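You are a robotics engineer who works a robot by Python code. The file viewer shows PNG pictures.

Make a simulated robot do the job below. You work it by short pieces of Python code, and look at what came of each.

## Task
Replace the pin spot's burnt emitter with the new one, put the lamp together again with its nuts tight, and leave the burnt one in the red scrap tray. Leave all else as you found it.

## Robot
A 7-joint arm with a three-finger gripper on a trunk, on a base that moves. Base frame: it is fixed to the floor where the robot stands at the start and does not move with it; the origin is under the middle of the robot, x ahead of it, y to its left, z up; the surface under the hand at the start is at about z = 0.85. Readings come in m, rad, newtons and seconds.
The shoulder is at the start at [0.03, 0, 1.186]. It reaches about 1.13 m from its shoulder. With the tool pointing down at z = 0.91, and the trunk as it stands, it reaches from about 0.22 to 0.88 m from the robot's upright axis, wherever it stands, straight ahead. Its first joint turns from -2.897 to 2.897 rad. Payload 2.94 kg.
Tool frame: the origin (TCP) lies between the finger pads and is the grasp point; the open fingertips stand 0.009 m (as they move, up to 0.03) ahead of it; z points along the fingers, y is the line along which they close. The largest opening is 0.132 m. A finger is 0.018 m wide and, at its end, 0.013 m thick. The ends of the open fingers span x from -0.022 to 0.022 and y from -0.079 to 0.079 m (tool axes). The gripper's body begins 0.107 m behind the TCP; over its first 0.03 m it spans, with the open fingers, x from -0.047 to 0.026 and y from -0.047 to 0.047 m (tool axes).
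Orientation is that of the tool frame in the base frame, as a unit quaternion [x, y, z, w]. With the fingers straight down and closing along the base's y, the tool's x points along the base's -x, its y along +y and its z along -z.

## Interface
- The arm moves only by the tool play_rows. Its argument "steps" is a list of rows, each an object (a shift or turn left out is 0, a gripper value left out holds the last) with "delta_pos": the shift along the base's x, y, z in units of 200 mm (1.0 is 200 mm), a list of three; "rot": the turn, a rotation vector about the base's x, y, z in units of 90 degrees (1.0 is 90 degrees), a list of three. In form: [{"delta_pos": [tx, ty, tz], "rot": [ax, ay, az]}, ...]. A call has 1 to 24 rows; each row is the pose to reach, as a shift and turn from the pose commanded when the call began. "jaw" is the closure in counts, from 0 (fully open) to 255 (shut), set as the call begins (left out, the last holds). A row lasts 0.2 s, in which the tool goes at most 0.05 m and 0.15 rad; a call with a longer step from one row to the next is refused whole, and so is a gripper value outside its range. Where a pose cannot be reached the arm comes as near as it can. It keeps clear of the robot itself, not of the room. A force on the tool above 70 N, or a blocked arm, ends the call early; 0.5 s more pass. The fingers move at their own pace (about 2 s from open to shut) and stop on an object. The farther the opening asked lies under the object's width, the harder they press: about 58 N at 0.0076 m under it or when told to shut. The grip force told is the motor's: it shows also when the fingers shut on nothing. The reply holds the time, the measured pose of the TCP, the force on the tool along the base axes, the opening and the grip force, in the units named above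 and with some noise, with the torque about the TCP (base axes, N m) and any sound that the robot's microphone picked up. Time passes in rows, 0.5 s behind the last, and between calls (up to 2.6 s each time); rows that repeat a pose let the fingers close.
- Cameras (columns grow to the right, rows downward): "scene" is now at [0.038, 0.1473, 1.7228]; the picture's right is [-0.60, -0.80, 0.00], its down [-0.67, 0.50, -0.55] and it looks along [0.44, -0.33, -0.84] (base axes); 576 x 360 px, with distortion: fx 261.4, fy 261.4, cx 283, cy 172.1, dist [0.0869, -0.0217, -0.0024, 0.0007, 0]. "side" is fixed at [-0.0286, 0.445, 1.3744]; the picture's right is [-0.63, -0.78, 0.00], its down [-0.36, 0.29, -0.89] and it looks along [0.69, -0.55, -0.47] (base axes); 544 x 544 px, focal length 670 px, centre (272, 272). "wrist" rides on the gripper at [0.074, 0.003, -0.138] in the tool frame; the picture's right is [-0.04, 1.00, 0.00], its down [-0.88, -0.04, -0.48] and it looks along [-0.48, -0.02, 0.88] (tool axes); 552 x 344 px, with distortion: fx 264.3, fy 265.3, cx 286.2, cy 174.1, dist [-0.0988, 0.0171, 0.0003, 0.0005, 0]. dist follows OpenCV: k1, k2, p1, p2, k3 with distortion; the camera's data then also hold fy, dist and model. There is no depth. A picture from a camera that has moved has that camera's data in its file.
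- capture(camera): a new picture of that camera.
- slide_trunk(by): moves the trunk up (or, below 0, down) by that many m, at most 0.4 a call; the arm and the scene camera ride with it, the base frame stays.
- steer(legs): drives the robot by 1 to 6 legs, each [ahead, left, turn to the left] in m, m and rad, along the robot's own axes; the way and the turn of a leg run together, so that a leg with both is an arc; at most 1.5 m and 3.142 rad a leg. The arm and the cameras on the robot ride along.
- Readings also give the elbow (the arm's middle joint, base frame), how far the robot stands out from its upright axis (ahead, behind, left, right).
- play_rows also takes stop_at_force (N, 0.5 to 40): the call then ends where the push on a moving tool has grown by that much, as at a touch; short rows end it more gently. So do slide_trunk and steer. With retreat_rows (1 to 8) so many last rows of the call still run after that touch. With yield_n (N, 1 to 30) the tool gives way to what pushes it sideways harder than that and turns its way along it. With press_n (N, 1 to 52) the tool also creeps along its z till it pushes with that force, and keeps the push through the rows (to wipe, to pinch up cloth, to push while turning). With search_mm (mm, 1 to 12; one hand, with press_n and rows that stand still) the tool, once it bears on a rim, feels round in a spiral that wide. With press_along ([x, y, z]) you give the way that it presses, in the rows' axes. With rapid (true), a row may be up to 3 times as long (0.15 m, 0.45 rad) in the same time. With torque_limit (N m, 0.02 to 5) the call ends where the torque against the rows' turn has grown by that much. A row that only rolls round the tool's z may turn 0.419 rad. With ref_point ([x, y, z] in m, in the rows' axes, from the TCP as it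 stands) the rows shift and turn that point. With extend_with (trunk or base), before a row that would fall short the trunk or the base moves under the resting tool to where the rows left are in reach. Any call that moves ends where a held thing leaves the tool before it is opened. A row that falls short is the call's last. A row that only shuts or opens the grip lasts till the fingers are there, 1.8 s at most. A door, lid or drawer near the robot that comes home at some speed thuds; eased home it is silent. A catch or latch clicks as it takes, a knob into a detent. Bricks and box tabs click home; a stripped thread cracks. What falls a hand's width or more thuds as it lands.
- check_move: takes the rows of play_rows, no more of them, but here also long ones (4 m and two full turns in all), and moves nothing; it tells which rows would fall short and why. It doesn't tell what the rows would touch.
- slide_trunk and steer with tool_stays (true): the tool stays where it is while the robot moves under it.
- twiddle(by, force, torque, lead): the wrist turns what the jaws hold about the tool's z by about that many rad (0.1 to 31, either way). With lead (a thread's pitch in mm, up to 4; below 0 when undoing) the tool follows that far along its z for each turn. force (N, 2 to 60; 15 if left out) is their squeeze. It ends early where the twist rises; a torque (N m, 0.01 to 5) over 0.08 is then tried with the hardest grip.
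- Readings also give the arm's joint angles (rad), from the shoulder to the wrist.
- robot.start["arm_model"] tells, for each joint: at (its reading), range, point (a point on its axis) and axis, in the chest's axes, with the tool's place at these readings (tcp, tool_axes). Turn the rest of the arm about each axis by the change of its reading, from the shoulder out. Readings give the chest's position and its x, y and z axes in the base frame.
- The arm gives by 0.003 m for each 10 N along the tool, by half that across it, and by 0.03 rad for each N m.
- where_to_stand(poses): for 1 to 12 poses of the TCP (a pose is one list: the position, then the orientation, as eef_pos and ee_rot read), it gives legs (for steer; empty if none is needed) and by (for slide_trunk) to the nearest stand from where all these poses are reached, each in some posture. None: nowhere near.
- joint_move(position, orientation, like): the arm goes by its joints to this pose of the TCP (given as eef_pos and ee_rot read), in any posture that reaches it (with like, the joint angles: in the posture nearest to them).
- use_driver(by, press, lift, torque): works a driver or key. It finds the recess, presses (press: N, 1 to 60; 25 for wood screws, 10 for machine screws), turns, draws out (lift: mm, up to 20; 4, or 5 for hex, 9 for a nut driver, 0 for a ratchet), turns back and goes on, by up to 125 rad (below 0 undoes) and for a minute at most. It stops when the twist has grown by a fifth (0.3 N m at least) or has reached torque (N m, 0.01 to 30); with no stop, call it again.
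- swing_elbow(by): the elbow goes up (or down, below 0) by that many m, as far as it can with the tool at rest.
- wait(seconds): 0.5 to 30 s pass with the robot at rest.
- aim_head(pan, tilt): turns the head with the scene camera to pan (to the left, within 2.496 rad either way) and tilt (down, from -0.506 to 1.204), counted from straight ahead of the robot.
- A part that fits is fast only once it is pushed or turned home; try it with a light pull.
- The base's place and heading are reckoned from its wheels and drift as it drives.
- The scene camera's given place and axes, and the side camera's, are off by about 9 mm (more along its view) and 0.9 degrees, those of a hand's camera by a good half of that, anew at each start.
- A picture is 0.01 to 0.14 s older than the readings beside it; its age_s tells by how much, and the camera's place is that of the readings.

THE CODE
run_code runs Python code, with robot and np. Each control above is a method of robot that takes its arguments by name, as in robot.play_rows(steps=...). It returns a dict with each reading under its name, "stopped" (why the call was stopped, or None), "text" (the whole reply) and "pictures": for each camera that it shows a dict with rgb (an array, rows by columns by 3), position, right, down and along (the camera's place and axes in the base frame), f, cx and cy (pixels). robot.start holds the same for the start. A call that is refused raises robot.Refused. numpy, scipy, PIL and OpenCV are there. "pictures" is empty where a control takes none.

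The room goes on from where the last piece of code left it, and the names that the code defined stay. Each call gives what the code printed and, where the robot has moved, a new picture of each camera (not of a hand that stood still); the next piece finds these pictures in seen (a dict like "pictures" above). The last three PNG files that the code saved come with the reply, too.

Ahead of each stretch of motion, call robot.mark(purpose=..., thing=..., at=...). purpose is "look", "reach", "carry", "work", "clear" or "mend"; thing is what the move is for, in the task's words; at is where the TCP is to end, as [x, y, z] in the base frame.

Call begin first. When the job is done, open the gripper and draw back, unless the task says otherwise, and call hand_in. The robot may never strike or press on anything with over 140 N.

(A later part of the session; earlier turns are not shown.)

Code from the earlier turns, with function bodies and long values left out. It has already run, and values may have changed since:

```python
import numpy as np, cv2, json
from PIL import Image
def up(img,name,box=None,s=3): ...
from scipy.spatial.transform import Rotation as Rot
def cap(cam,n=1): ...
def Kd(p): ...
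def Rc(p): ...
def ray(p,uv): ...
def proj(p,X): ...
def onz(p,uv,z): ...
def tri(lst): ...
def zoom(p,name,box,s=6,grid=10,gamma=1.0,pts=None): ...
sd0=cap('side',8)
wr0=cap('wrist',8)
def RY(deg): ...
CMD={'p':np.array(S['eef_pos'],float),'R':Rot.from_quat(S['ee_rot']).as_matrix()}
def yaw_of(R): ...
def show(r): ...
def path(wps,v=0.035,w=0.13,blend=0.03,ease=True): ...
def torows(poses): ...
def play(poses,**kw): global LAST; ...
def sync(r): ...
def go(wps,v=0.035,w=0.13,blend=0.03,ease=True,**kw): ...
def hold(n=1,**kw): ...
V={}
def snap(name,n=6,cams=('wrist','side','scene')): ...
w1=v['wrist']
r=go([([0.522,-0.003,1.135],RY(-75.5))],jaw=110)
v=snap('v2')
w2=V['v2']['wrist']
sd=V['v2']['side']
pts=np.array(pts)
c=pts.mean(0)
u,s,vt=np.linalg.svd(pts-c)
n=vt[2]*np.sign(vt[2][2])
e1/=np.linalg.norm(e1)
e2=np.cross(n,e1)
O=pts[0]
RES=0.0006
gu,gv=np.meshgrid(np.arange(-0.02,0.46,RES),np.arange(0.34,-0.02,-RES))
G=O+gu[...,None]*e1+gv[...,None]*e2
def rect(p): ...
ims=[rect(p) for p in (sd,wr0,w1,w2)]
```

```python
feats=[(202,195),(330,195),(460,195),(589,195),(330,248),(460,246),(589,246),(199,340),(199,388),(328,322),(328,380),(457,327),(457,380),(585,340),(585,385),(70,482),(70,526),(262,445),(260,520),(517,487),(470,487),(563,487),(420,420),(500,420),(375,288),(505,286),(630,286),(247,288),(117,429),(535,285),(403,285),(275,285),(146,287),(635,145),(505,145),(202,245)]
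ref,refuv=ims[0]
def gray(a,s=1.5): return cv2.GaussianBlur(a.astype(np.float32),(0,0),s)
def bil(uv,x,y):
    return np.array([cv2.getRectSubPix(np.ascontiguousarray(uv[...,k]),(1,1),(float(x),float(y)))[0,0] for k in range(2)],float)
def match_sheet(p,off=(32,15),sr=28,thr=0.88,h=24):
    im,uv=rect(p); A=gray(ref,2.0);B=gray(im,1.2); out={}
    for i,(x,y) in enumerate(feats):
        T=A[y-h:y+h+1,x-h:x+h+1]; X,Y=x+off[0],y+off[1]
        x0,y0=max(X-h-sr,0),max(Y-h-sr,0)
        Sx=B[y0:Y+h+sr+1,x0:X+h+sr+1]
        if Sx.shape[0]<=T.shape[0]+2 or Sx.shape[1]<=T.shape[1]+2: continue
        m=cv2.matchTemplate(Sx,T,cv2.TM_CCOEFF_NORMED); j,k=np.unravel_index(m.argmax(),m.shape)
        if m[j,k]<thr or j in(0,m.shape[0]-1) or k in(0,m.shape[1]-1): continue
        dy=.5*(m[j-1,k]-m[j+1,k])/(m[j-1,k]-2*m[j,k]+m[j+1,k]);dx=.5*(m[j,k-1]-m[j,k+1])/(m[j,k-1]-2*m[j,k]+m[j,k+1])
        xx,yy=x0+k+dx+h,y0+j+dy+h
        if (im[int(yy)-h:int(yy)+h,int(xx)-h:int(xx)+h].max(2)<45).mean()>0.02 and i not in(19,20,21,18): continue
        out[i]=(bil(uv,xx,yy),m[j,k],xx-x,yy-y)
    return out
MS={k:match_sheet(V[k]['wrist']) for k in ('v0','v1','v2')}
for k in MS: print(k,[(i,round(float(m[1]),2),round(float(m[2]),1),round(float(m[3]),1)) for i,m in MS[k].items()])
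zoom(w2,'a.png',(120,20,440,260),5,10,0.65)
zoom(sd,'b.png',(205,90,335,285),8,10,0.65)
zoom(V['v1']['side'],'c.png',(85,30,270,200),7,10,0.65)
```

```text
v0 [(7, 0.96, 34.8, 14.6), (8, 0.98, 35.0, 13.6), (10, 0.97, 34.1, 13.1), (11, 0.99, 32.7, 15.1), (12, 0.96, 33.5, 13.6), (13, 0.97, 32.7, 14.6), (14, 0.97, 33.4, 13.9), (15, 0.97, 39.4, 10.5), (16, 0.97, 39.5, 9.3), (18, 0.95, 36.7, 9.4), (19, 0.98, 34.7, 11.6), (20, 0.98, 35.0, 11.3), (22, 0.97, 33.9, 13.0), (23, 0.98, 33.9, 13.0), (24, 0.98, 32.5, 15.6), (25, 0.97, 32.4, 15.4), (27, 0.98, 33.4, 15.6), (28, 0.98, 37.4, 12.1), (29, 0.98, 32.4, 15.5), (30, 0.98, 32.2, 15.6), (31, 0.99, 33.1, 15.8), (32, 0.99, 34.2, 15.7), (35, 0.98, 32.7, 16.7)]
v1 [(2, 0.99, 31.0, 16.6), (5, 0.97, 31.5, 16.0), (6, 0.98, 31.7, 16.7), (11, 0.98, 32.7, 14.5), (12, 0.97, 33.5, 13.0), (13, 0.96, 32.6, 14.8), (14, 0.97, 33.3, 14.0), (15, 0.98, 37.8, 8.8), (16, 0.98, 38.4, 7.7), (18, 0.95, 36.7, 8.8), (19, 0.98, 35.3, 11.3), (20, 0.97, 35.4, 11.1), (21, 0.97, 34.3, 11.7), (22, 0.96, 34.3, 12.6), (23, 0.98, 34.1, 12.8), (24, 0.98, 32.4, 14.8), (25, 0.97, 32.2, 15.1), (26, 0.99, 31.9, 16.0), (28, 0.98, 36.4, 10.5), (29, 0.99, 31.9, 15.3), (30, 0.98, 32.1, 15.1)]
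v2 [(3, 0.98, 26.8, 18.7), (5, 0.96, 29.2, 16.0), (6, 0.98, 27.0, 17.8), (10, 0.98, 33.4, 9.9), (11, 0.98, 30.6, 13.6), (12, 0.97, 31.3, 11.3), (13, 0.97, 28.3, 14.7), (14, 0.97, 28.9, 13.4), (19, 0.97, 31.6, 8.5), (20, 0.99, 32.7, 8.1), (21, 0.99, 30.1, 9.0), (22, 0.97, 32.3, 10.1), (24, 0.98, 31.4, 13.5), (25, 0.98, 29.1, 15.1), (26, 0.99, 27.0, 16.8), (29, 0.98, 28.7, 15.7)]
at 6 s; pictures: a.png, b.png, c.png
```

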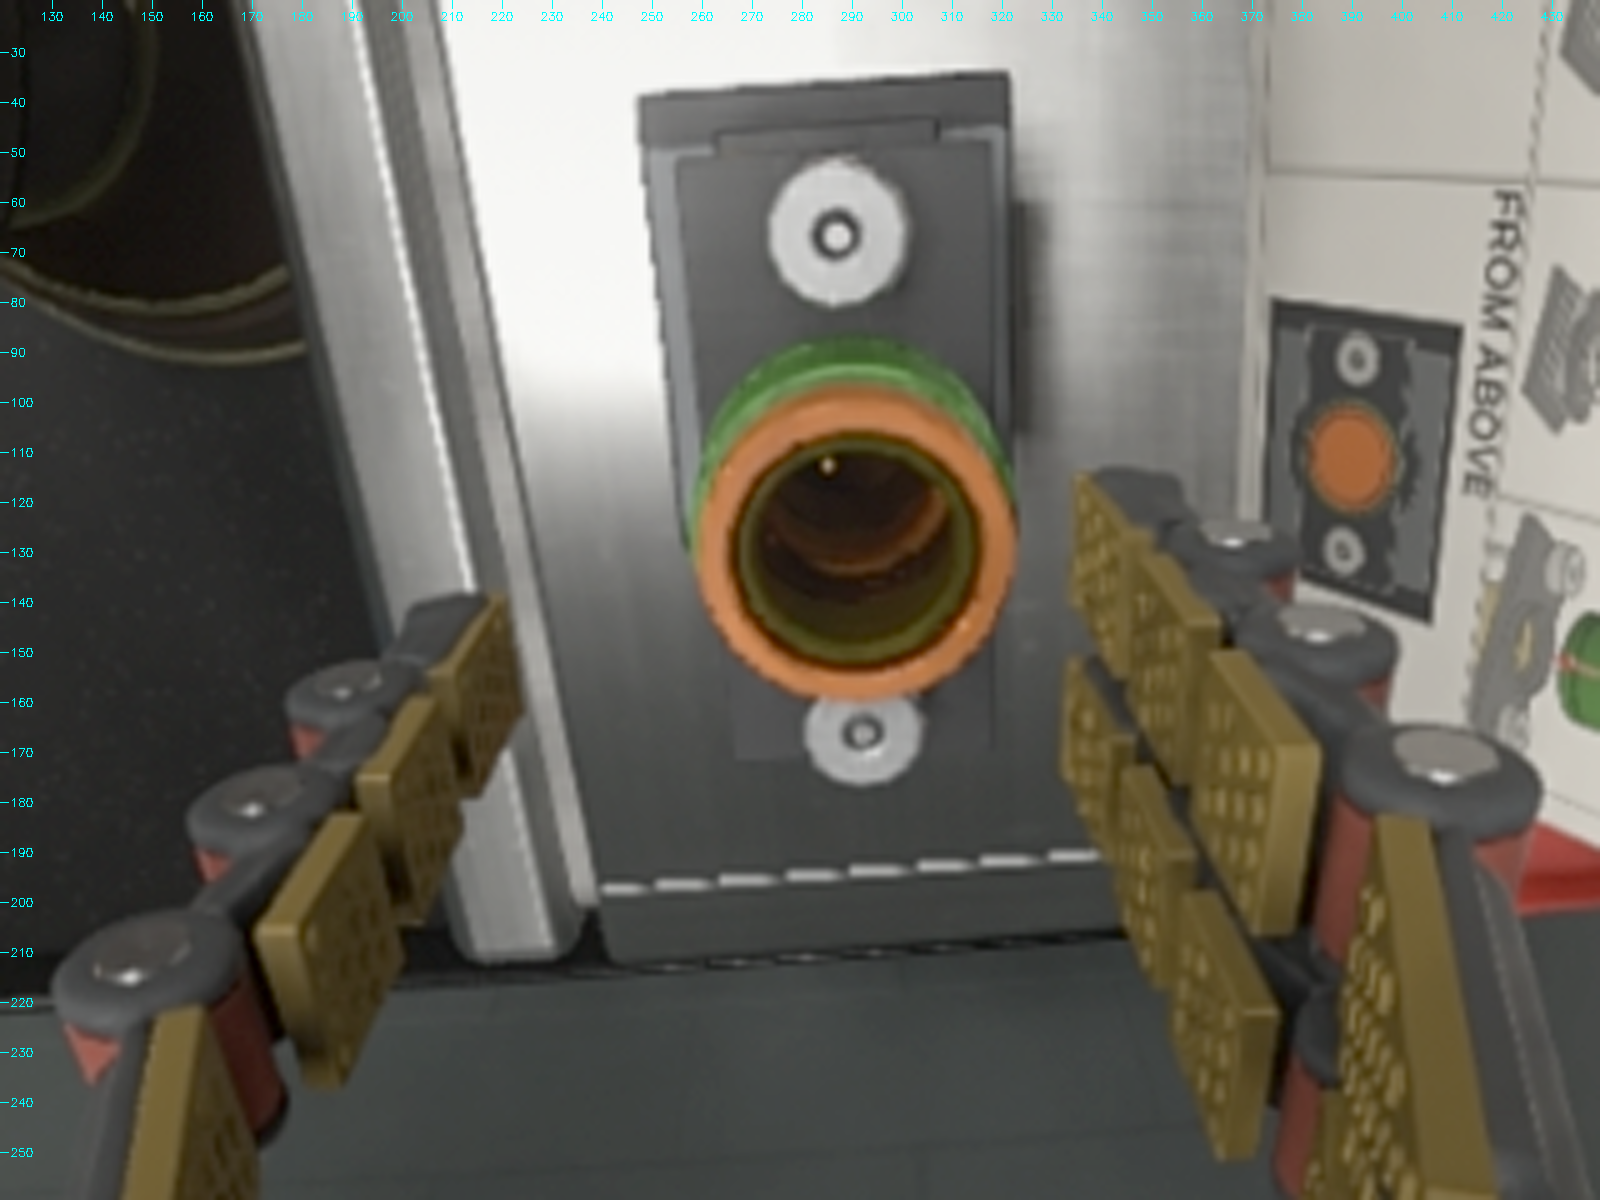

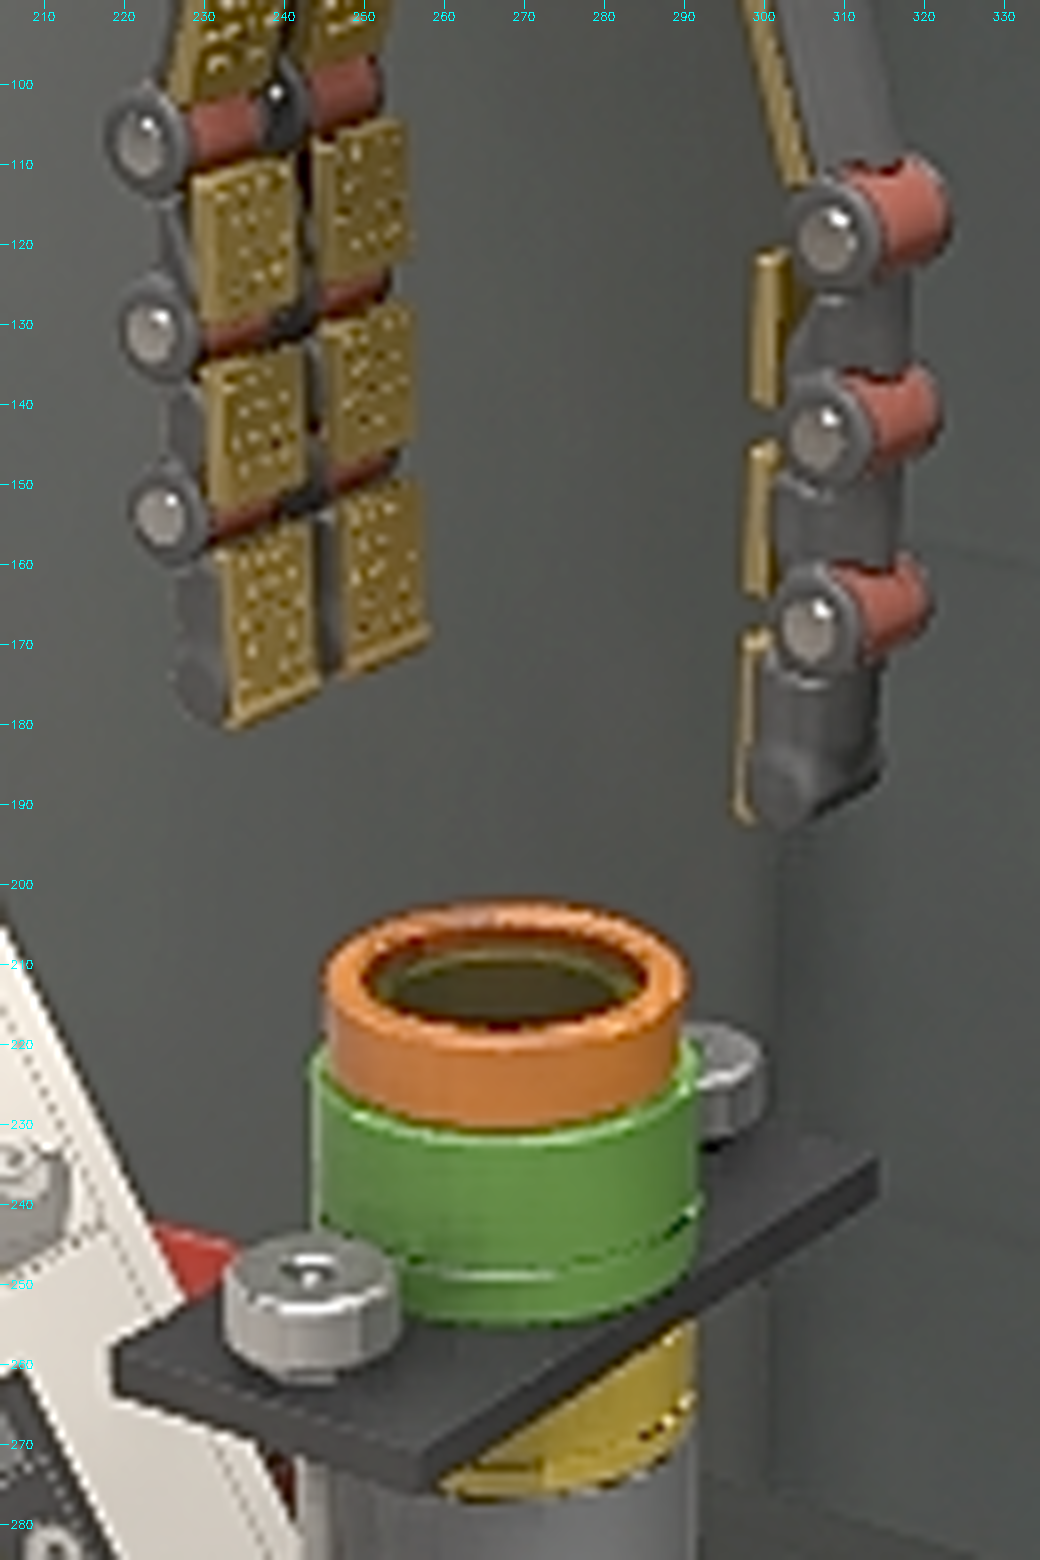

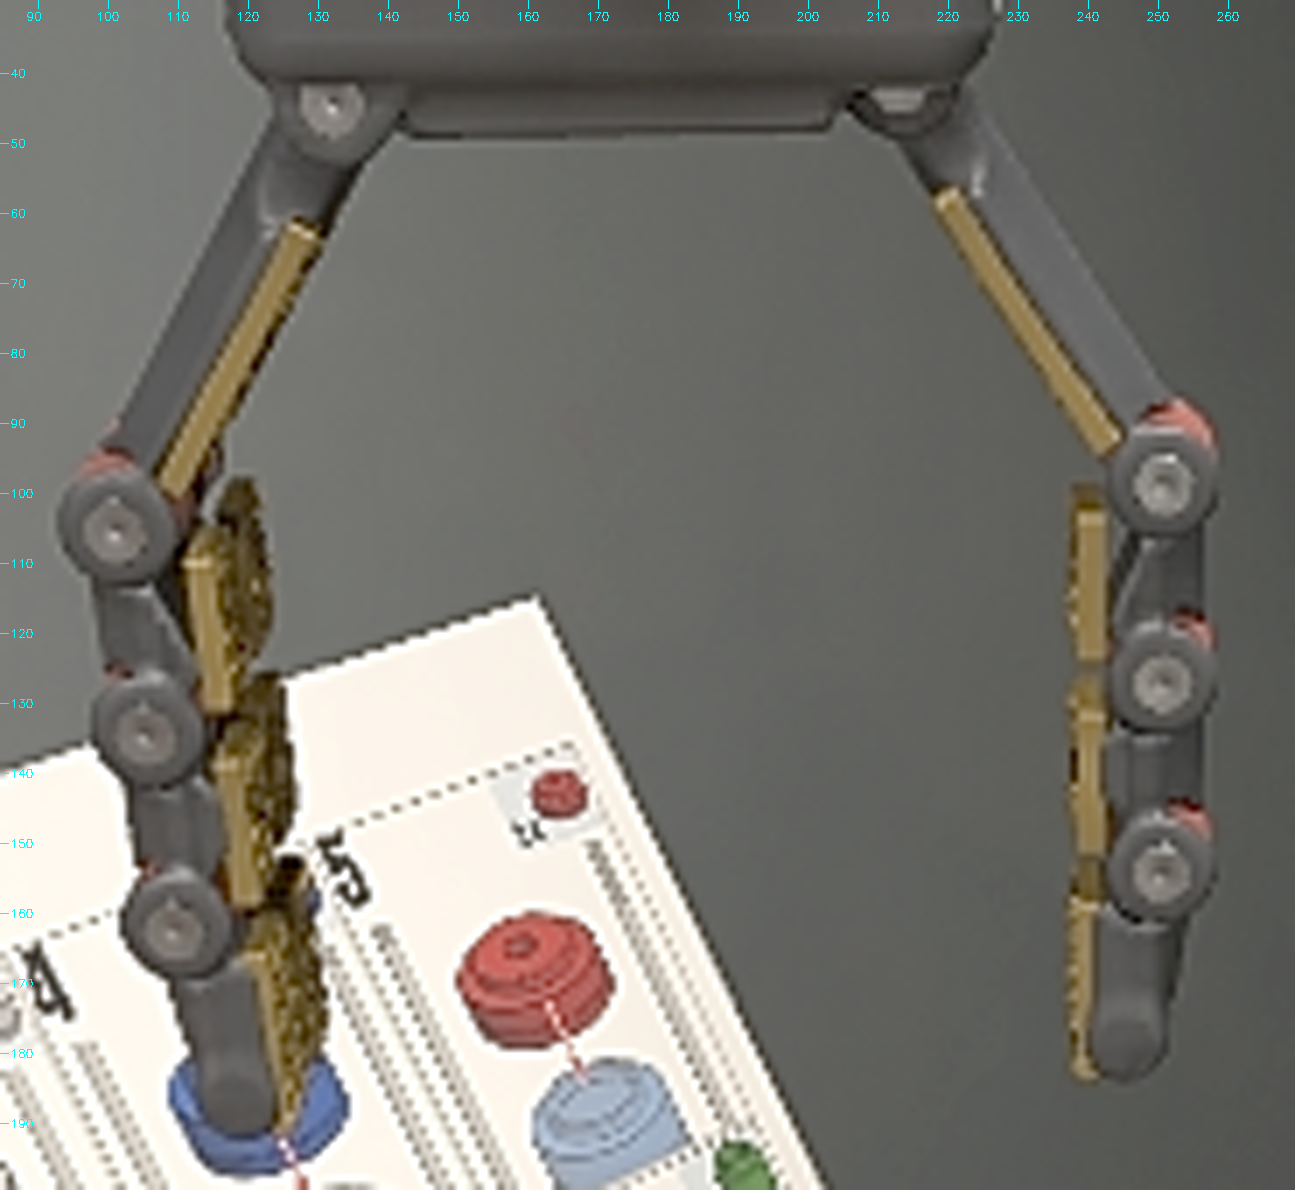

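```python
from scipy.optimize import least_squares
OBS={}
def ob(name,**kw): OBS.setdefault(name,{}).update({k:np.array(v,float) for k,v in kw.items()})
for i,(x,y) in enumerate(feats):
    d={k:MS[k][i][0] for k in MS if i in MS[k]}
    if d: ob('s%d'%i,side=bil(refuv,x,y),**d)
ob('nut1',side=(243.5,248.5),v0=(81,173.5),v1=(231.2,168.2),v2=(286.7,66.5))
ob('nut2',side=(292.8,221.0),v2=(291.9,166.1))
ob('orange',side=(267.8,212),v1=(205.4,209.3),v2=(291.0,130.2))
ob('baseFL',side=(272,404.5),v0=(158.3,73.5),v1=(230.5,90.8),v2=(247.1,38.7))
ob('baseBL',side=(203.5,374.5),v0=(192,140.3),v1=(281,127),v2=(321.3,33.7))
ob('emit',side=(195.8,421.8),v0=(224.3,85.3),v1=(282.1,65.3))
ob('topFL',side=(257,271.4),v0=(85.3,134.7),v1=(219.8,141),v2=(254.5,50.9))
ob('topBL',side=(218.5,258.5),v1=(258.8,166),v2=(317.9,47.1))
ob('topFR',side=(314.3,234.5),v2=(267.1,171.1))
ob('lowFL',side=(260.5,366.5),v0=(147.5,99.3),v2=(262.7,45.7))
ob('lowBL',side=(221.7,350),v0=(167.5,138),v2=(306.9,43.3))
ob('pA1',side=(222.1,107.0),v2=(408.1,169.9));ob('pA2',side=(223.4,130.8),v2=(383.5,143.9));ob('pA3',side=(224.4,154.1),v2=(366.9,125.5))
ob('pB1',side=(308.0,118.9),v2=(147.9,209.5));ob('pB2',side=(306.9,143.6),v2=(171.9,178.1));ob('pB3',side=(305.6,168.1),v2=(189.9,155.7))
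ob('tA1',side=(233.5,180.5),v2=(334.9,114.5));ob('tA2',side=(244.5,175.1),v2=(333.9,139.5));ob('tA3',side=(247.6,174.1),v2=(333.1,151.5));ob('tA4',side=(258.5,168.6),v2=(331.9,174.5));ob('tB1',side=(296.8,192.3),v2=(220.5,138.5))
ob('qA1',side=(100.8,105.4),v1=(454.7,178.7));ob('qA2',side=(105.4,134.4),v1=(422.7,148.3));ob('qA3',side=(109.8,162.1),v1=(399.5,129.1))
ob('qB1',side=(250.8,98.4),v1=(108.3,220.7));ob('qB2',side=(250.5,126.9),v1=(138.7,185.5));ob('qB3',side=(250.4,153.6),v1=(162.7,161.5))
def mod(p,e):
    q=dict(p);R=Rc(p); q['position']=p['position']+R.T@e[:3]; R2=Rot.from_rotvec(e[3:6]).as_matrix()@R
    q['right'],q['down'],q['along']=R2; return q
def from_eef(k):
    rr=V[k]['r'];R=Rot.from_quat(rr['ee_rot']).as_matrix(); q=dict(V[k]['wrist'])
    q['position']=np.array(rr['eef_pos'])+R@np.array([0.072,0.002,-0.137]); M=(R@Rot.from_rotvec([-0.3825,-0.399,1.577]).as_matrix()).T
    q['right'],q['down'],q['along']=M; return q
def BA(base,free=0,verbose=True):
    keys=list(base)
    def cams(x):
        C={k:mod(mod(base[k],x[:6]),x[12+6*i:18+6*i] if free else np.zeros(6)) for i,k in enumerate(keys)}; C['side']=mod(sd,x[6:12]); return C
    names=[n for n in OBS if sum(k in keys+['side'] for k in OBS[n])>1]
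    RAW={(n,k):Rc((dict(base,side=sd))[k])@ray((dict(base,side=sd))[k],uv)[1] for n in names for k,uv in OBS[n].items() if k in keys+['side']}
    def solve(x):
        C=cams(x);RR={k:Rc(C[k]) for k in C};res={};X={}
        for n in names:
            ks=[k for k in OBS[n] if k in C]; ds=[RR[k].T@RAW[n,k] for k in ks]; os=[C[k]['position'] for k in ks]; ww=[1]*len(ks)
            for it in range(2):
                Ms=[w*w*(np.eye(3)-np.outer(d,d)) for d,w in zip(ds,ww)]
                P_=np.linalg.solve(sum(Ms),sum(M@o for M,o in zip(Ms,os)))
                ww=[C[k]['f']/np.linalg.norm(P_-o) for k,o in zip(ks,os)]
            X[n]=P_;res[n]=np.concatenate([w*((P_-o)-d*(d@(P_-o))) for w,o,d in zip(ww,os,ds)])
        return X,res
    def f(x):
        X,res=solve(x)
        r=[res[n]/(0.2 if n[0]=='s' else 0.5) for n in names]
        r+= [x[:3]/0.004,x[3:6]/0.007,x[6:9]/0.008,x[9:12]/0.012]
        if free: r.append((x[12:].reshape(-1,6)/(free*np.array([1,1,1,2,2,2]))).ravel())
        return np.concatenate(r)
    s=least_squares(f,np.zeros(12+(6*len(keys) if free else 0)),loss='soft_l1',x_scale=1e-3)
    X,res=solve(s.x)
    if verbose: print('cost',round(s.cost,1),'rms sheet',np.sqrt(np.mean(np.concatenate([res[n] for n in names if n[0]=='s'])**2)*1.5),'other',np.sqrt(np.mean(np.concatenate([res[n] for n in names if n[0]!='s'])**2)*1.5));print(s.x.reshape(-1,6)*1e3)
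    return s.x,X,res,cams(s.x)
ks=['v0','v1','v2']
xa,Xa,ra,Ca=BA({k:V[k]['wrist'] for k in ks})
xb,Xb,rb,Cb=BA({k:from_eef(k) for k in ks})
for n in Xa:
    if n[0]!='s': print(n,Xa[n],round(np.linalg.norm(ra[n]),2),Xb[n],round(np.linalg.norm(rb[n]),2))
```

```text
cost 77.0 rms sheet 0.13553055802855396 other 0.4389104724687096
[[  3.4925   6.1497  -0.2125  -3.496   -3.7455  -5.411 ]
 [  0.7939  -1.5771   4.735    4.7444 -12.303   -2.5054]]
cost 46.0 rms sheet 0.08099227758694727 other 0.3315295938591117
[[  5.0805   5.151    0.7412   7.2294  -4.0369 -26.7164]
 [-11.1922   6.3251 -10.6408   2.4238 -26.7007 -18.2088]]
nut1 [0.5155 0.0366 1.0449] 0.36 [0.5185 0.0353 1.0376] 0.54
nut2 [ 0.5392 -0.0541  1.0446] 2.24 [ 0.5415 -0.0591  1.0367] 1.85
orange [ 0.5281 -0.0079  1.0727] 0.68 [ 0.5302 -0.0105  1.0661] 0.64
baseFL [0.4568 0.0441 0.8643] 1.05 [0.461  0.0434 0.8492] 1.3
baseBL [0.5578 0.0722 0.8631] 1.16 [0.566  0.0703 0.8486] 0.95
emit [0.4774 0.1365 0.8748] 0.29 [0.4836 0.1391 0.8617] 0.41
topFL [0.4858 0.0419 1.0295] 1.01 [0.4884 0.0413 1.0214] 0.66
topBL [0.5383 0.0563 1.0294] 0.93 [0.5425 0.055  1.0216] 0.9
topFR [ 0.5171 -0.0717  1.0296] 0.94 [ 0.5186 -0.0769  1.0211] 0.38
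lowFL [0.4828 0.0407 0.9033] 1.17 [0.4874 0.0393 0.8898] 0.74
lowBL [0.5377 0.056  0.9043] 1.33 [0.5444 0.0539 0.8912] 1.07
pA1 [0.5628 0.0258 1.1925] 0.75 [0.5645 0.0251 1.1902] 0.1
pA2 [0.5621 0.0256 1.1666] 0.68 [0.5643 0.0245 1.1635] 0.02
pA3 [0.5617 0.0258 1.1404] 0.52 [0.5643 0.0243 1.1365] 0.06
pB1 [ 0.468  -0.0119  1.1934] 0.26 [ 0.4665 -0.0122  1.1898] 0.4
pB2 [ 0.4683 -0.0117  1.1678] 0.33 [ 0.4672 -0.0122  1.1636] 0.2
pB3 [ 0.4688 -0.0116  1.1414] 0.56 [ 0.4682 -0.0123  1.1365] 0.2
tA1 [0.55   0.0215 1.112 ] 1.46 [0.5527 0.0199 1.107 ] 1.21
tA2 [0.5536 0.0052 1.1135] 0.07 [0.5561 0.0029 1.1085] 0.3
tA3 [ 0.5561 -0.0031  1.1124] 1.49 [ 0.5587 -0.0058  1.1073] 1.28
tA4 [ 0.5596 -0.0199  1.1141] 0.03 [ 0.5621 -0.0234  1.1089] 0.17
tB1 [ 0.4799 -0.0102  1.1115] 0.74 [ 0.48   -0.0114  1.1059] 0.58
qA1 [0.5192 0.1867 1.2281] 0.7 [0.5225 0.1891 1.2264] 0.38
qA2 [0.5176 0.1868 1.2029] 1.36 [0.5212 0.1893 1.2006] 0.37
qA3 [0.517  0.1863 1.1774] 1.73 [0.5209 0.1889 1.1745] 0.84
qB1 [0.4536 0.0718 1.2291] 0.24 [0.4531 0.0734 1.227 ] 0.1
qB2 [0.4531 0.0727 1.2034] 0.43 [0.453  0.0742 1.2007] 0.46
qB3 [0.4537 0.0735 1.1777] 0.52 [0.4539 0.0749 1.1743] 0.38
at 6 s; pictures: none, as the robot has not moved
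```

```python
xc,Xc,rc,Cc=BA({k:V[k]['wrist'] for k in ks},free=0.0012)
for n in ('nut1','nut2','orange','baseFL','baseBL','emit','topFL','topBL','topFR','lowFL','lowBL','tA1','tA4','tB1'): print(n,Xc[n],round(np.linalg.norm(rc[n]),2))
SD=Cc['side']
Lc=(Xc['nut1']+Xc['nut2'])/2; d=Xc['topFL']-Xc['topFR']; print('yaw plate',np.degrees(np.arctan2(d[1],d[0])), np.degrees(np.arctan2(*(Xc['nut1']-Xc['nut2'])[1::-1])), np.degrees(np.arctan2(*(Xc['tA1']-Xc['tA4'])[1::-1])))
ea=np.array([-np.sin(np.radians(14.7)),np.cos(np.radians(14.7)),0]); eb=np.array([ea[1],-ea[0],0])
def ab(X): return np.array([(X-Lc)@ea,(X-Lc)@eb,X[2]])
zt=Xc['baseFL'][2]-0.006; print('table',zt)
gu2,gv2=np.meshgrid(np.arange(0.36,-0.30,-0.0005),np.arange(0.40,-0.20,-0.0005))
def topview(p,z):
    Gt=np.array([Lc[0],Lc[1],z])+gu2[...,None]*ea+gv2[...,None]*eb
    uv=proj(p,Gt.reshape(-1,3)).reshape(Gt.shape[:2]+(2,)).astype(np.float32)
    im=cv2.remap((255*(p['rgb']/255.)**0.7).astype(np.uint8),uv[...,0],uv[...,1],cv2.INTER_CUBIC)
    for a in np.arange(-0.3,0.36,0.05):
        X=int((0.36-a)/0.0005); cv2.putText(im,'%.2f'%a,(X-15,14),0,0.45,(0,255,255),1)
        for b in np.arange(-0.2,0.4,0.05):
            Y=int((0.40-b)/0.0005); cv2.circle(im,(X,Y),2,(0,255,255),-1); cv2.putText(im,'%.2f'%b,(2,Y),0,0.45,(0,255,255),1)
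    return im
Image.fromarray(topview(SD,zt)).save('a.png')
# scene camera by PnP
scn=V['v1']['scene']
sp={'baseFL':(230,214),'baseBL':(208.7,198),'emit':(201,224),'nut1':(212,174),'nut2':(233.3,154.5),'orange':(221.2,158.5),'s19':(208.3,160),'s15':(146.3,214.3),'s3':(186.7,113.7),'s13':(202,134.7)}
def fsc(e): 
    q=mod(scn,e); return np.r_[np.concatenate([(proj(q,Xc[n])[0]-uv)/0.5 for n,uv in sp.items()]),e[:3]/0.008,e[3:]/0.012]
s=least_squares(fsc,np.zeros(6),x_scale=1e-3,loss='soft_l1'); Esc=s.x; print(Esc,s.cost)
Image.fromarray(topview(mod(scn,Esc),zt)).save('b.png')
```

```text
cost 29.7 rms sheet 0.037867813458590326 other 0.3269669521628904
[[  1.3832   2.4128   0.101    4.4924 -13.8888  -3.5643]
 [  6.1506   3.2667   1.8278   2.5175  -4.5364  -5.2954]
 [  0.4533   0.294   -0.1399   0.1105  -0.7037   0.0939]
 [ -0.5083  -0.2281   0.3961  -1.4256  -0.3251   0.4163]
 [  0.1637   0.1246  -0.2297   2.0551   0.2646  -0.9407]]
nut1 [0.5154 0.0372 1.042 ] 0.46
nut2 [ 0.5401 -0.0544  1.0411] 1.93
orange [ 0.5281 -0.0074  1.0698] 0.72
baseFL [0.4584 0.044  0.8585] 1.04
baseBL [0.5603 0.0728 0.8577] 0.82
emit [0.4783 0.1377 0.8701] 0.23
topFL [0.4858 0.0424 1.0262] 0.73
topBL [0.5384 0.0571 1.0263] 0.97
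topFR [ 0.5181 -0.0723  1.026 ] 0.48
lowFL [0.4843 0.0406 0.8981] 0.75
lowBL [0.5397 0.0563 0.8994] 1.1
tA1 [0.5496 0.0227 1.1096] 1.17
tA4 [ 0.5598 -0.0194  1.1115] 0.16
tB1 [ 0.4791 -0.0096  1.1087] 0.62
yaw plate 105.73570481401309 105.08206607343456 103.54041303060349
table 0.8525212647448484
[ 0.0036  0.0017  0.0074 -0.008  -0.0122  0.001 ] 4.944301226214889
at 6 s; pictures: a.png, b.png
```

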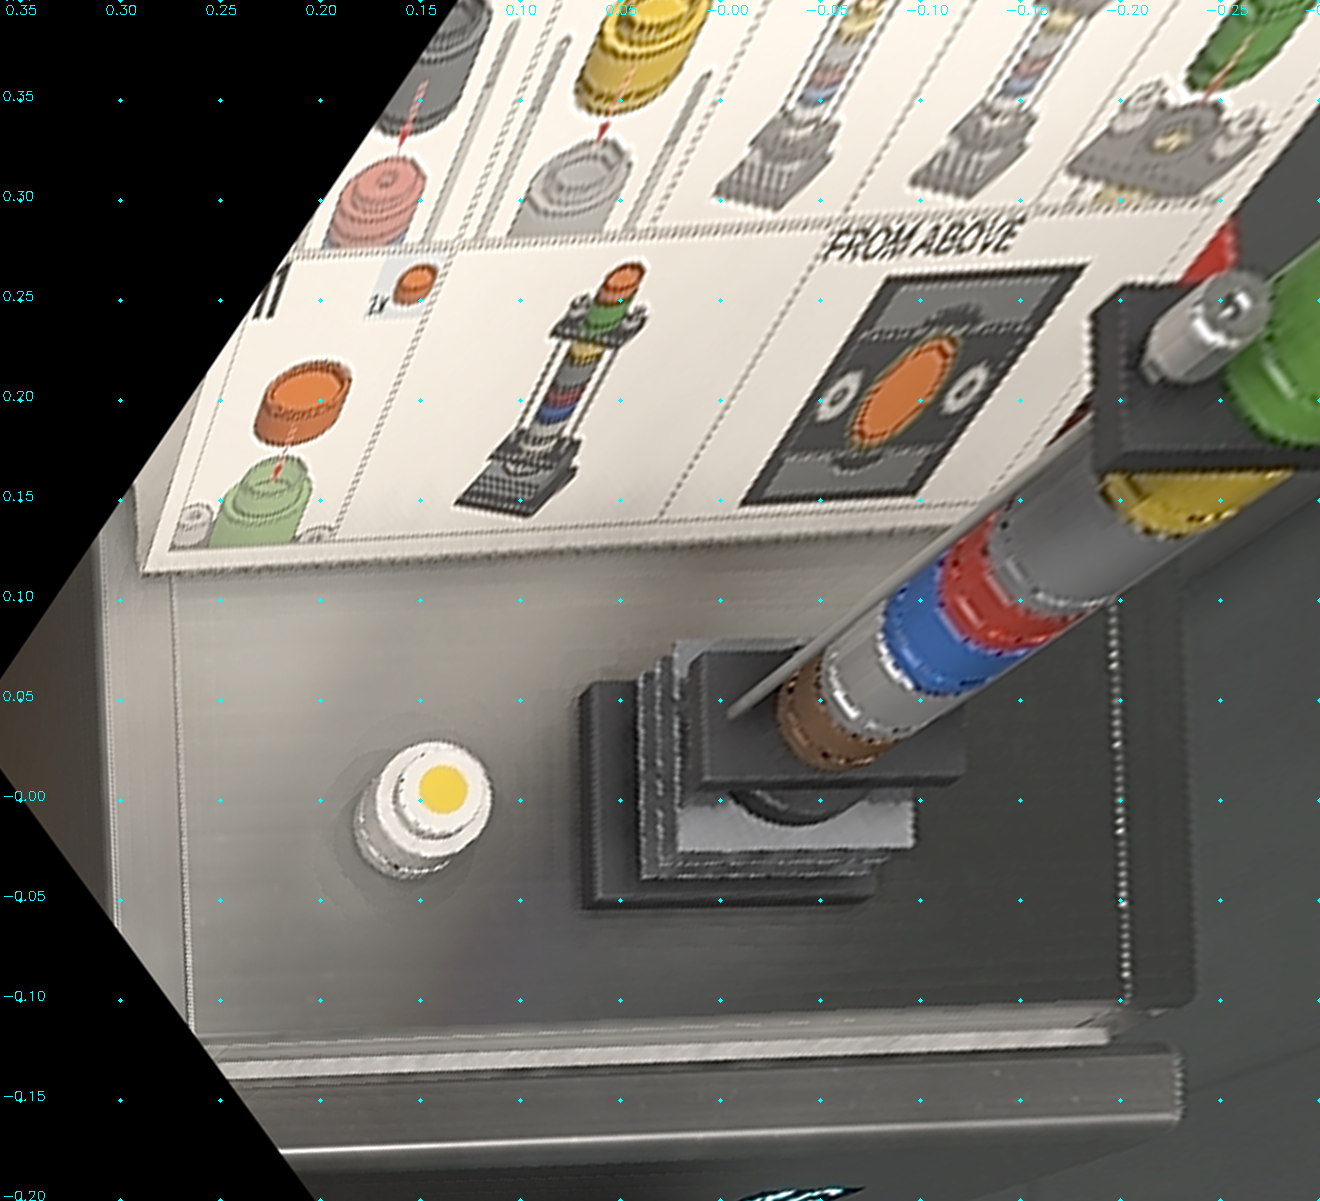

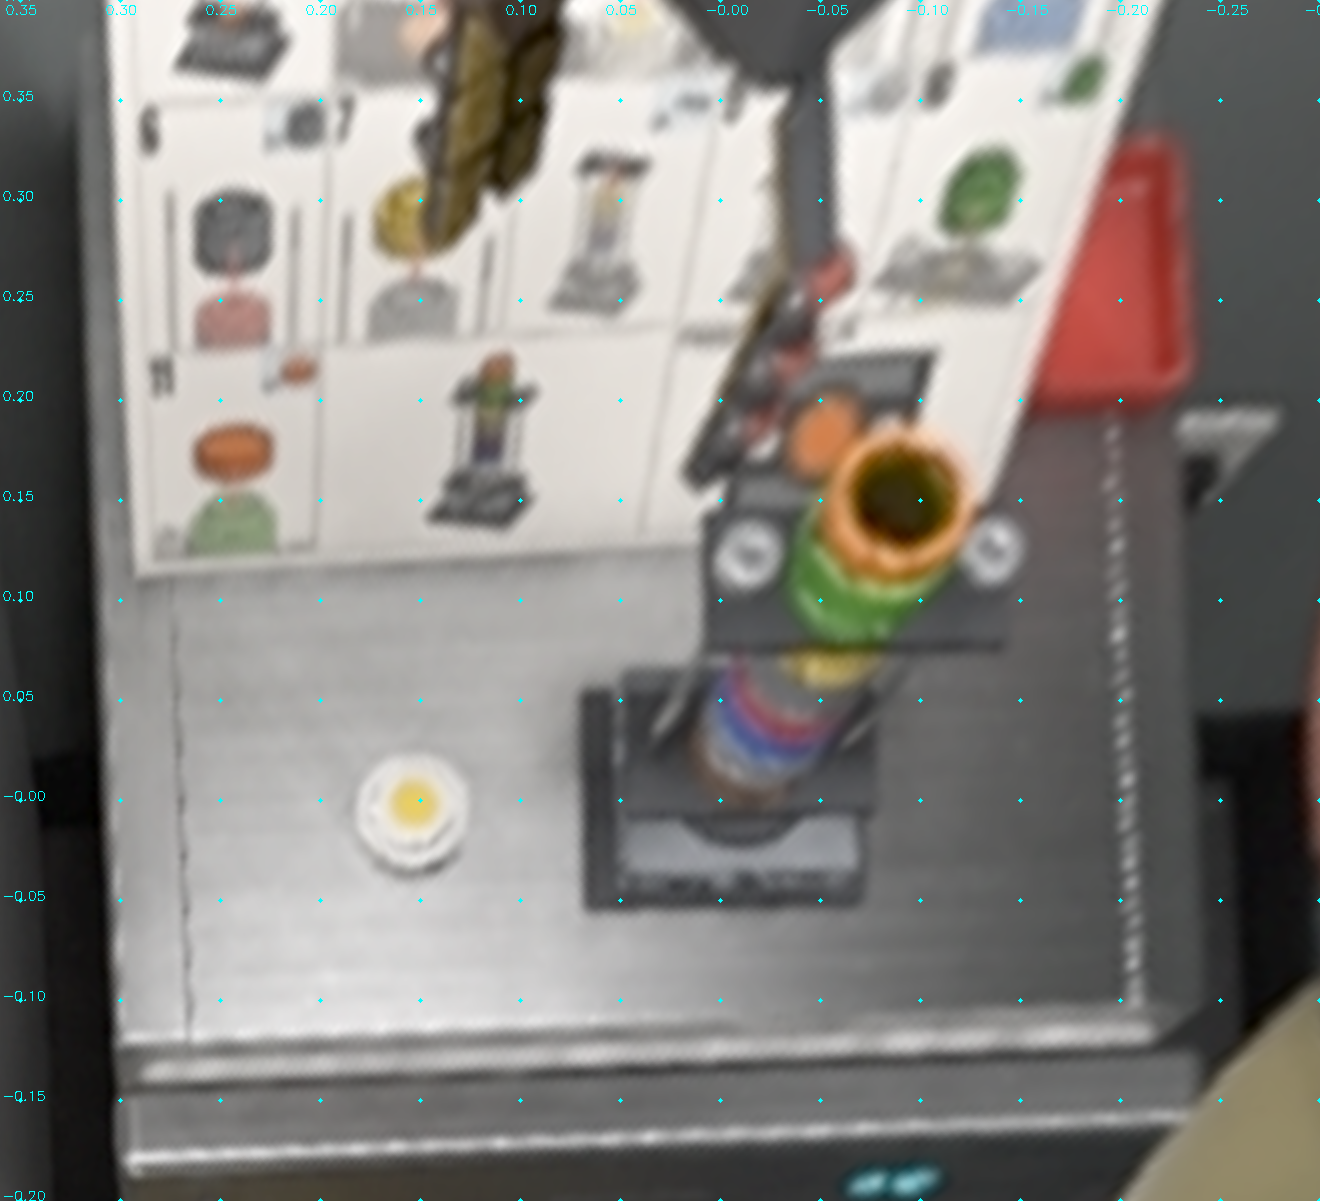

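```python
A_=np.mean([Xc['tA%d'%i] for i in (1,2,3,4)],0); B_=Xc['tB1']-0.009*ea; mid=(A_+B_)/2
print('mid',mid,'orange',Xc['orange'],'nuts',Lc, ab(mid),ab(Xc['orange']))
off=(Xc['orange']+Lc)/2-mid; print(off)
tgt=CMD['p'][:2]+off[:2]; YAW=-75.0
r=go([([*tgt,1.112],RY(YAW)),([*tgt,1.059],None)],v=0.02,blend=0.015)
v=snap('v3')
print(CMD['p'],v['wrist']['position'])
zoom(v['wrist'],'a.png',(120,40,440,300),4,10,0.65); zoom(v['side'],'b.png',(205,130,345,300),7,10,0.65)
```

```text
mid [ 0.5181 -0.0083  1.1096] orange [ 0.5281 -0.0074  1.0698] nuts [ 0.5278 -0.0086  1.0416] [ 0.0028 -0.0093  1.1096] [0.001  0.0006 1.0698]
[ 0.0099  0.0003 -0.0539]
t 8.2 pos [ 0.5298 -0.0051  1.0608] err mm [-2.1 -2.4  1.8] yaw -75.1 tilt [ 0.0016 -0.0012] F [0.6, 0.6, -0.5] T [0.03, -0.02, 0.01] gap 0.0745 gf 0.2 stopped None
  | joints allow a turn about the tool's z of: [1.571, -4.189]
[ 0.5319 -0.0027  1.059 ] [0.5141 0.0656 1.198 ]
at 8 s; pictures: scene, wrist, side, a.png, b.png
```

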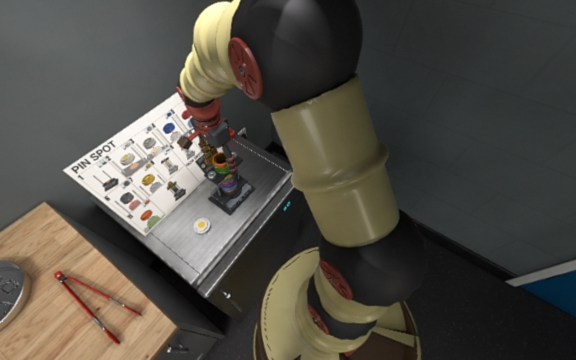

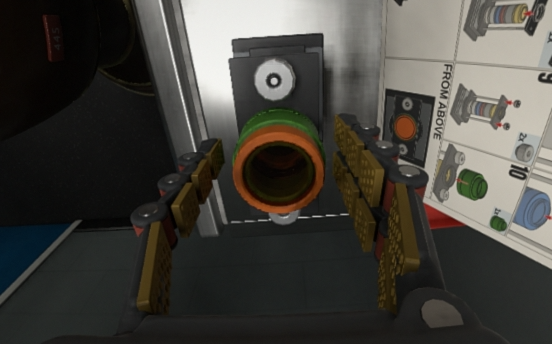

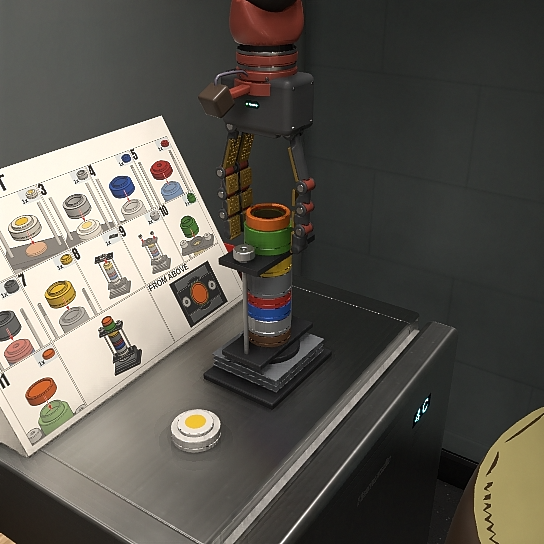

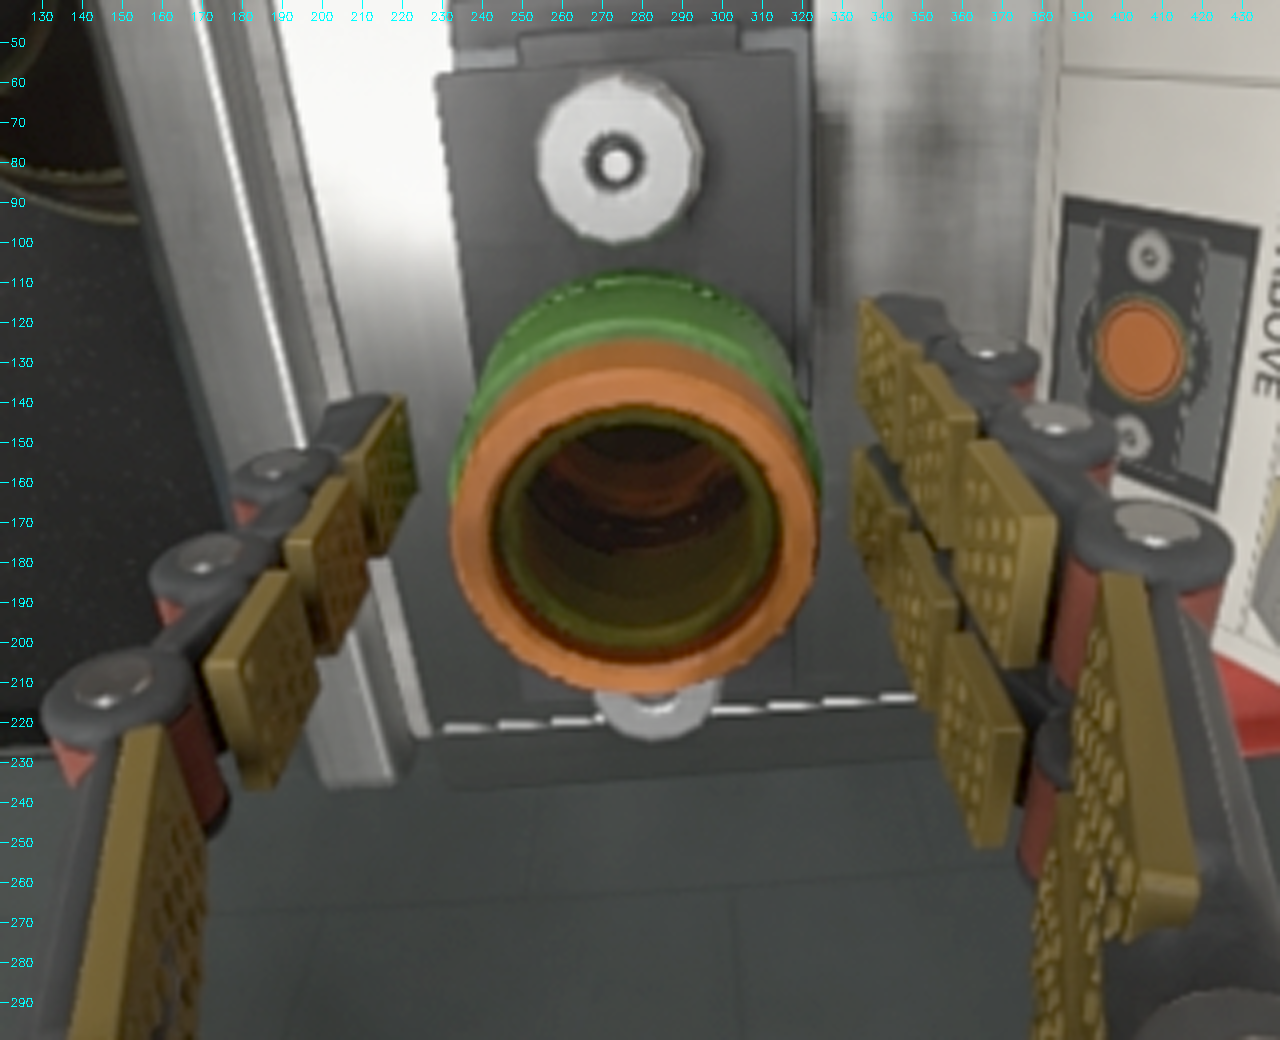

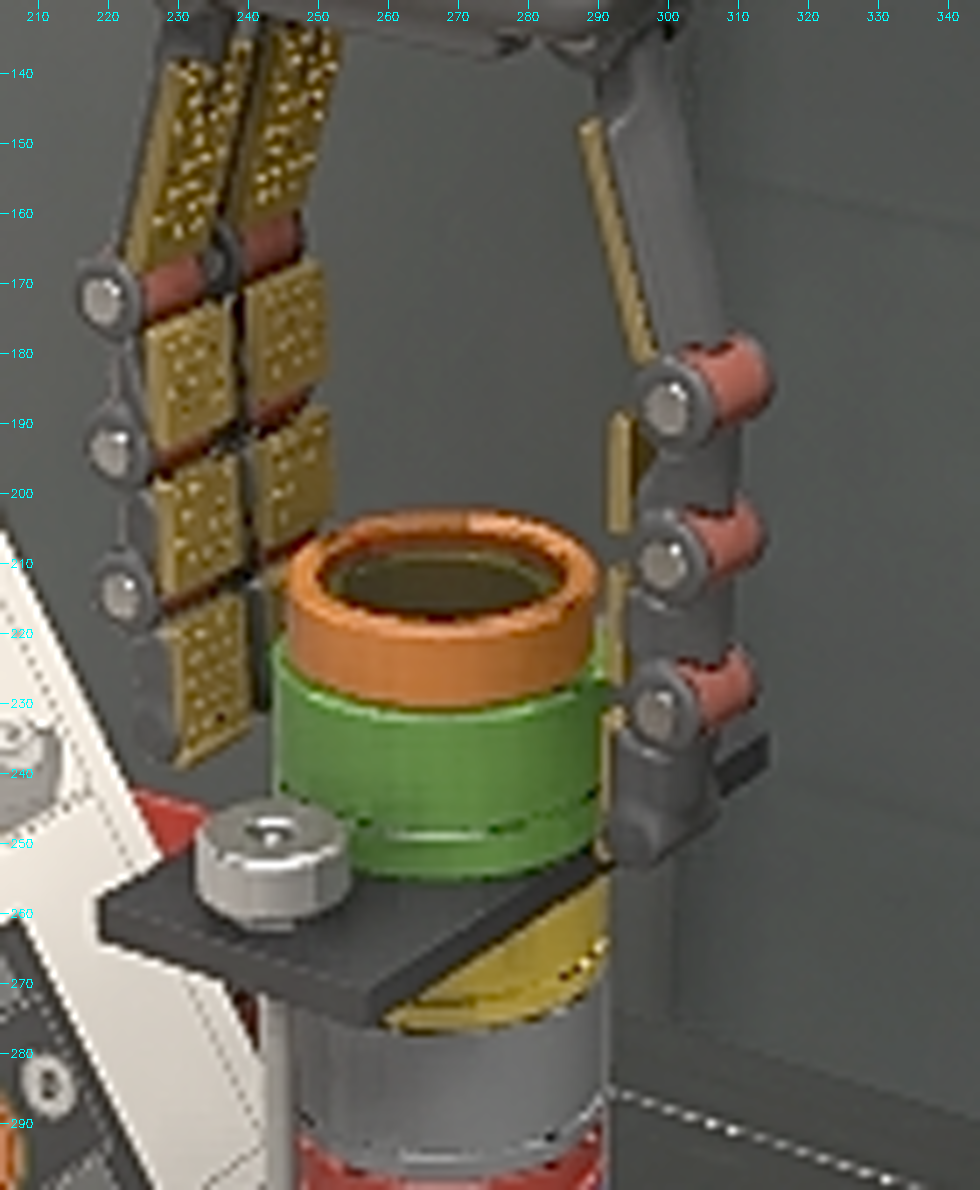

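```python
def add_sheet(k):
    MS[k]=match_sheet(V[k]['wrist'])
    for i,m in MS[k].items():
        ob('s%d'%i,side=bil(refuv,*feats[i]),**{k:m[0]})
    print(k,len(MS[k]),[(i,round(float(m[2]),1),round(float(m[3]),1)) for i,m in MS[k].items()])
add_sheet('v3')
ob('nut1',v3=(273.3,79.8));ob('topFL',v3=(229,58.3));ob('topBL',v3=(318,51.8));ob('lowFL',v3=(248.8,48.5));ob('lowBL',v3=(304,45.8))
for n,uv in dict(pA1=(218.8,171.9),pA2=(220.4,193.8),pA3=(221.6,214.4),pB1=(299.9,187.6),pB2=(299.1,210.2),pB3=(297.9,231.2),tA1=(229.9,239.2),tB1=(289.9,252.1)).items():
    ob(n+'_3',side=uv,v3=OBS[n]['v2'])
OBS['nut2']['side']=np.array([292.8,222.5])
ks=['v0','v1','v2','v3']
xc,Xc,rc,Cc=BA({k:V[k]['wrist'] for k in ks},free=0.001); SD=Cc['side']
for n in Xc:
    if n[0]!='s': print(n,Xc[n],round(np.linalg.norm(rc[n]),2))
from scipy.ndimage import map_coordinates
def circ_fit(cam,c0,r0,z,chan=lambda im:im.mean(2),sign=0,arcs=None,wid=0.003,n=90,iters=3,fixr=False):
    """fit a horizontal circle at height z to the image's edge; angles from +a axis toward +b"""
    img=cv2.GaussianBlur(chan(cam['rgb'].astype(np.float32)),(0,0),0.6); c=np.array(c0[:2],float); r=r0
    th=np.radians(np.linspace(0,360,n,endpoint=False) if arcs is None else np.concatenate([np.arange(a,b,360/n) for a,b in arcs]))
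    D=np.cos(th)[:,None]*ea[:2]+np.sin(th)[:,None]*eb[:2]
    for it in range(iters):
        ds=np.linspace(-wid,wid,41); Q=c+(r+ds)[None,:,None]*D[:,None,:]
        uv=proj(cam,np.c_[Q.reshape(-1,2),np.full(Q.shape[0]*41,z)])
        I=map_coordinates(img,[uv[:,1],uv[:,0]],order=3,mode='nearest').reshape(-1,41); g=np.gradient(I,axis=1); g=np.abs(g) if sign==0 else g*sign
        j=g[:,1:-1].argmax(1)+1; E=Q[np.arange(len(j)),j]
        s=least_squares(lambda x:np.linalg.norm(E-x[:2],axis=1)-(r0 if fixr else x[2]),np.r_[c,r],loss='cauchy',f_scale=0.0002,x_scale=1e-3)
        c,r=s.x[:2],(r0 if fixr else s.x[2]); wid=max(wid*0.6,0.0015)
    return np.r_[c,z],r,np.median(np.abs(s.fun)),proj(cam,np.c_[E,np.full(len(E),z)])
red=lambda im:im[...,0]
for z in (1.068,1.070,1.072):
    for k in ('v1','v2','v3','side'):
        c,rr,e,_=circ_fit(Cc[k],Xc['orange'],0.0183,z,red,+1,wid=0.0025); print(z,k,c,round(rr,5),round(e,5))
```

```text
v3 9 [(11, 28.7, 15.0), (12, 29.2, 11.8), (13, 23.9, 15.6), (14, 24.7, 13.9), (19, 28.5, 7.3), (20, 30.8, 7.1), (22, 31.1, 10.5), (25, 26.2, 17.0), (26, 21.9, 18.6)]
cost 35.0 rms sheet 0.04187385134907416 other 0.30005761360696004
[[  1.7647   3.1907   0.4225   4.258  -14.7989  -3.956 ]
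 [  6.6238   3.6287   0.5425   2.5129  -3.3253  -6.0307]
 [  0.3809   0.2729  -0.0771   0.3246  -0.5801   0.4376]
 [ -0.4812  -0.276    0.3207  -1.6331  -0.5952   0.8147]
 [  0.6772  -0.0969  -0.1272   1.1719   0.0377  -0.0297]
 [ -0.4132   0.2633  -0.0741   0.2331   0.5987  -2.0519]]
nut1 [0.5166 0.0372 1.0413] 0.63
nut2 [ 0.5419 -0.0558  1.038 ] 1.58
orange [ 0.5294 -0.0078  1.069 ] 0.73
baseFL [0.4595 0.0439 0.857 ] 1.05
baseBL [0.5616 0.0729 0.8564] 0.81
emit [0.4794 0.1379 0.8687] 0.25
topFL [0.4871 0.0419 1.025 ] 0.89
topBL [0.5398 0.057  1.0254] 1.03
topFR [ 0.5194 -0.0729  1.025 ] 0.53
lowFL [0.4854 0.0405 0.8968] 0.77
lowBL [0.5414 0.0559 0.8976] 1.24
pA1 [0.5628 0.0273 1.1905] 0.06
pA2 [0.5625 0.0269 1.1644] 0.03
pA3 [0.5623 0.0269 1.1379] 0.03
pB1 [ 0.4672 -0.0117  1.1904] 0.16
pB2 [ 0.4678 -0.0115  1.1646] 0.04
pB3 [ 0.4687 -0.0115  1.1381] 0.28
tA1 [0.5509 0.0224 1.109 ] 1.15
tA2 [0.5547 0.0058 1.1105] 0.34
tA3 [ 0.5573 -0.0027  1.1093] 1.25
tA4 [ 0.5611 -0.0198  1.1109] 0.2
tB1 [ 0.4802 -0.0102  1.1079] 0.59
qA1 [0.5172 0.1875 1.2262] 0.33
qA2 [0.5158 0.1877 1.2009] 0.43
qA3 [0.5155 0.1873 1.1753] 0.91
qB1 [0.4518 0.0722 1.2268] 0.1
qB2 [0.4517 0.073  1.201 ] 0.44
qB3 [0.4525 0.0738 1.1751] 0.41
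pA1_3 [0.5713 0.0291 1.1151] 0.23
pA2_3 [0.5714 0.0284 1.0883] 0.01
pA3_3 [0.5709 0.0285 1.0626] 0.17
pB1_3 [ 0.4762 -0.0102  1.1142] 0.1
pB2_3 [ 0.4767 -0.0104  1.088 ] 0.21
pB3_3 [ 0.4778 -0.01    1.0624] 0.08
tA1_3 [0.5599 0.0238 1.0331] 1.23
tB1_3 [ 0.4894 -0.0086  1.0326] 0.25
1.068 v1 [ 0.5304 -0.0099  1.068 ] 0.02088 0.00012
1.068 v2 [ 0.5296 -0.0088  1.068 ] 0.02116 0.00011
1.068 v3 [ 0.5296 -0.0089  1.068 ] 0.02115 8e-05
1.068 side [ 0.5324 -0.0102  1.068 ] 0.02032 0.00035
1.07 v1 [ 0.5297 -0.0084  1.07  ] 0.02071 8e-05
1.07 v2 [ 0.5294 -0.0081  1.07  ] 0.02095 8e-05
1.07 v3 [ 0.5294 -0.0078  1.07  ] 0.02083 8e-05
1.07 side [ 0.5289 -0.0076  1.07  ] 0.0206 0.00039
1.072 v1 [ 0.529 -0.007  1.072] 0.02053 9e-05
1.072 v2 [ 0.5292 -0.0074  1.072 ] 0.02075 9e-05
1.072 v3 [ 0.5292 -0.0067  1.072 ] 0.02051 8e-05
1.072 side [ 0.5259 -0.0052  1.072 ] 0.01974 0.00041
at 8 s; pictures: none, as the robot has not moved
```

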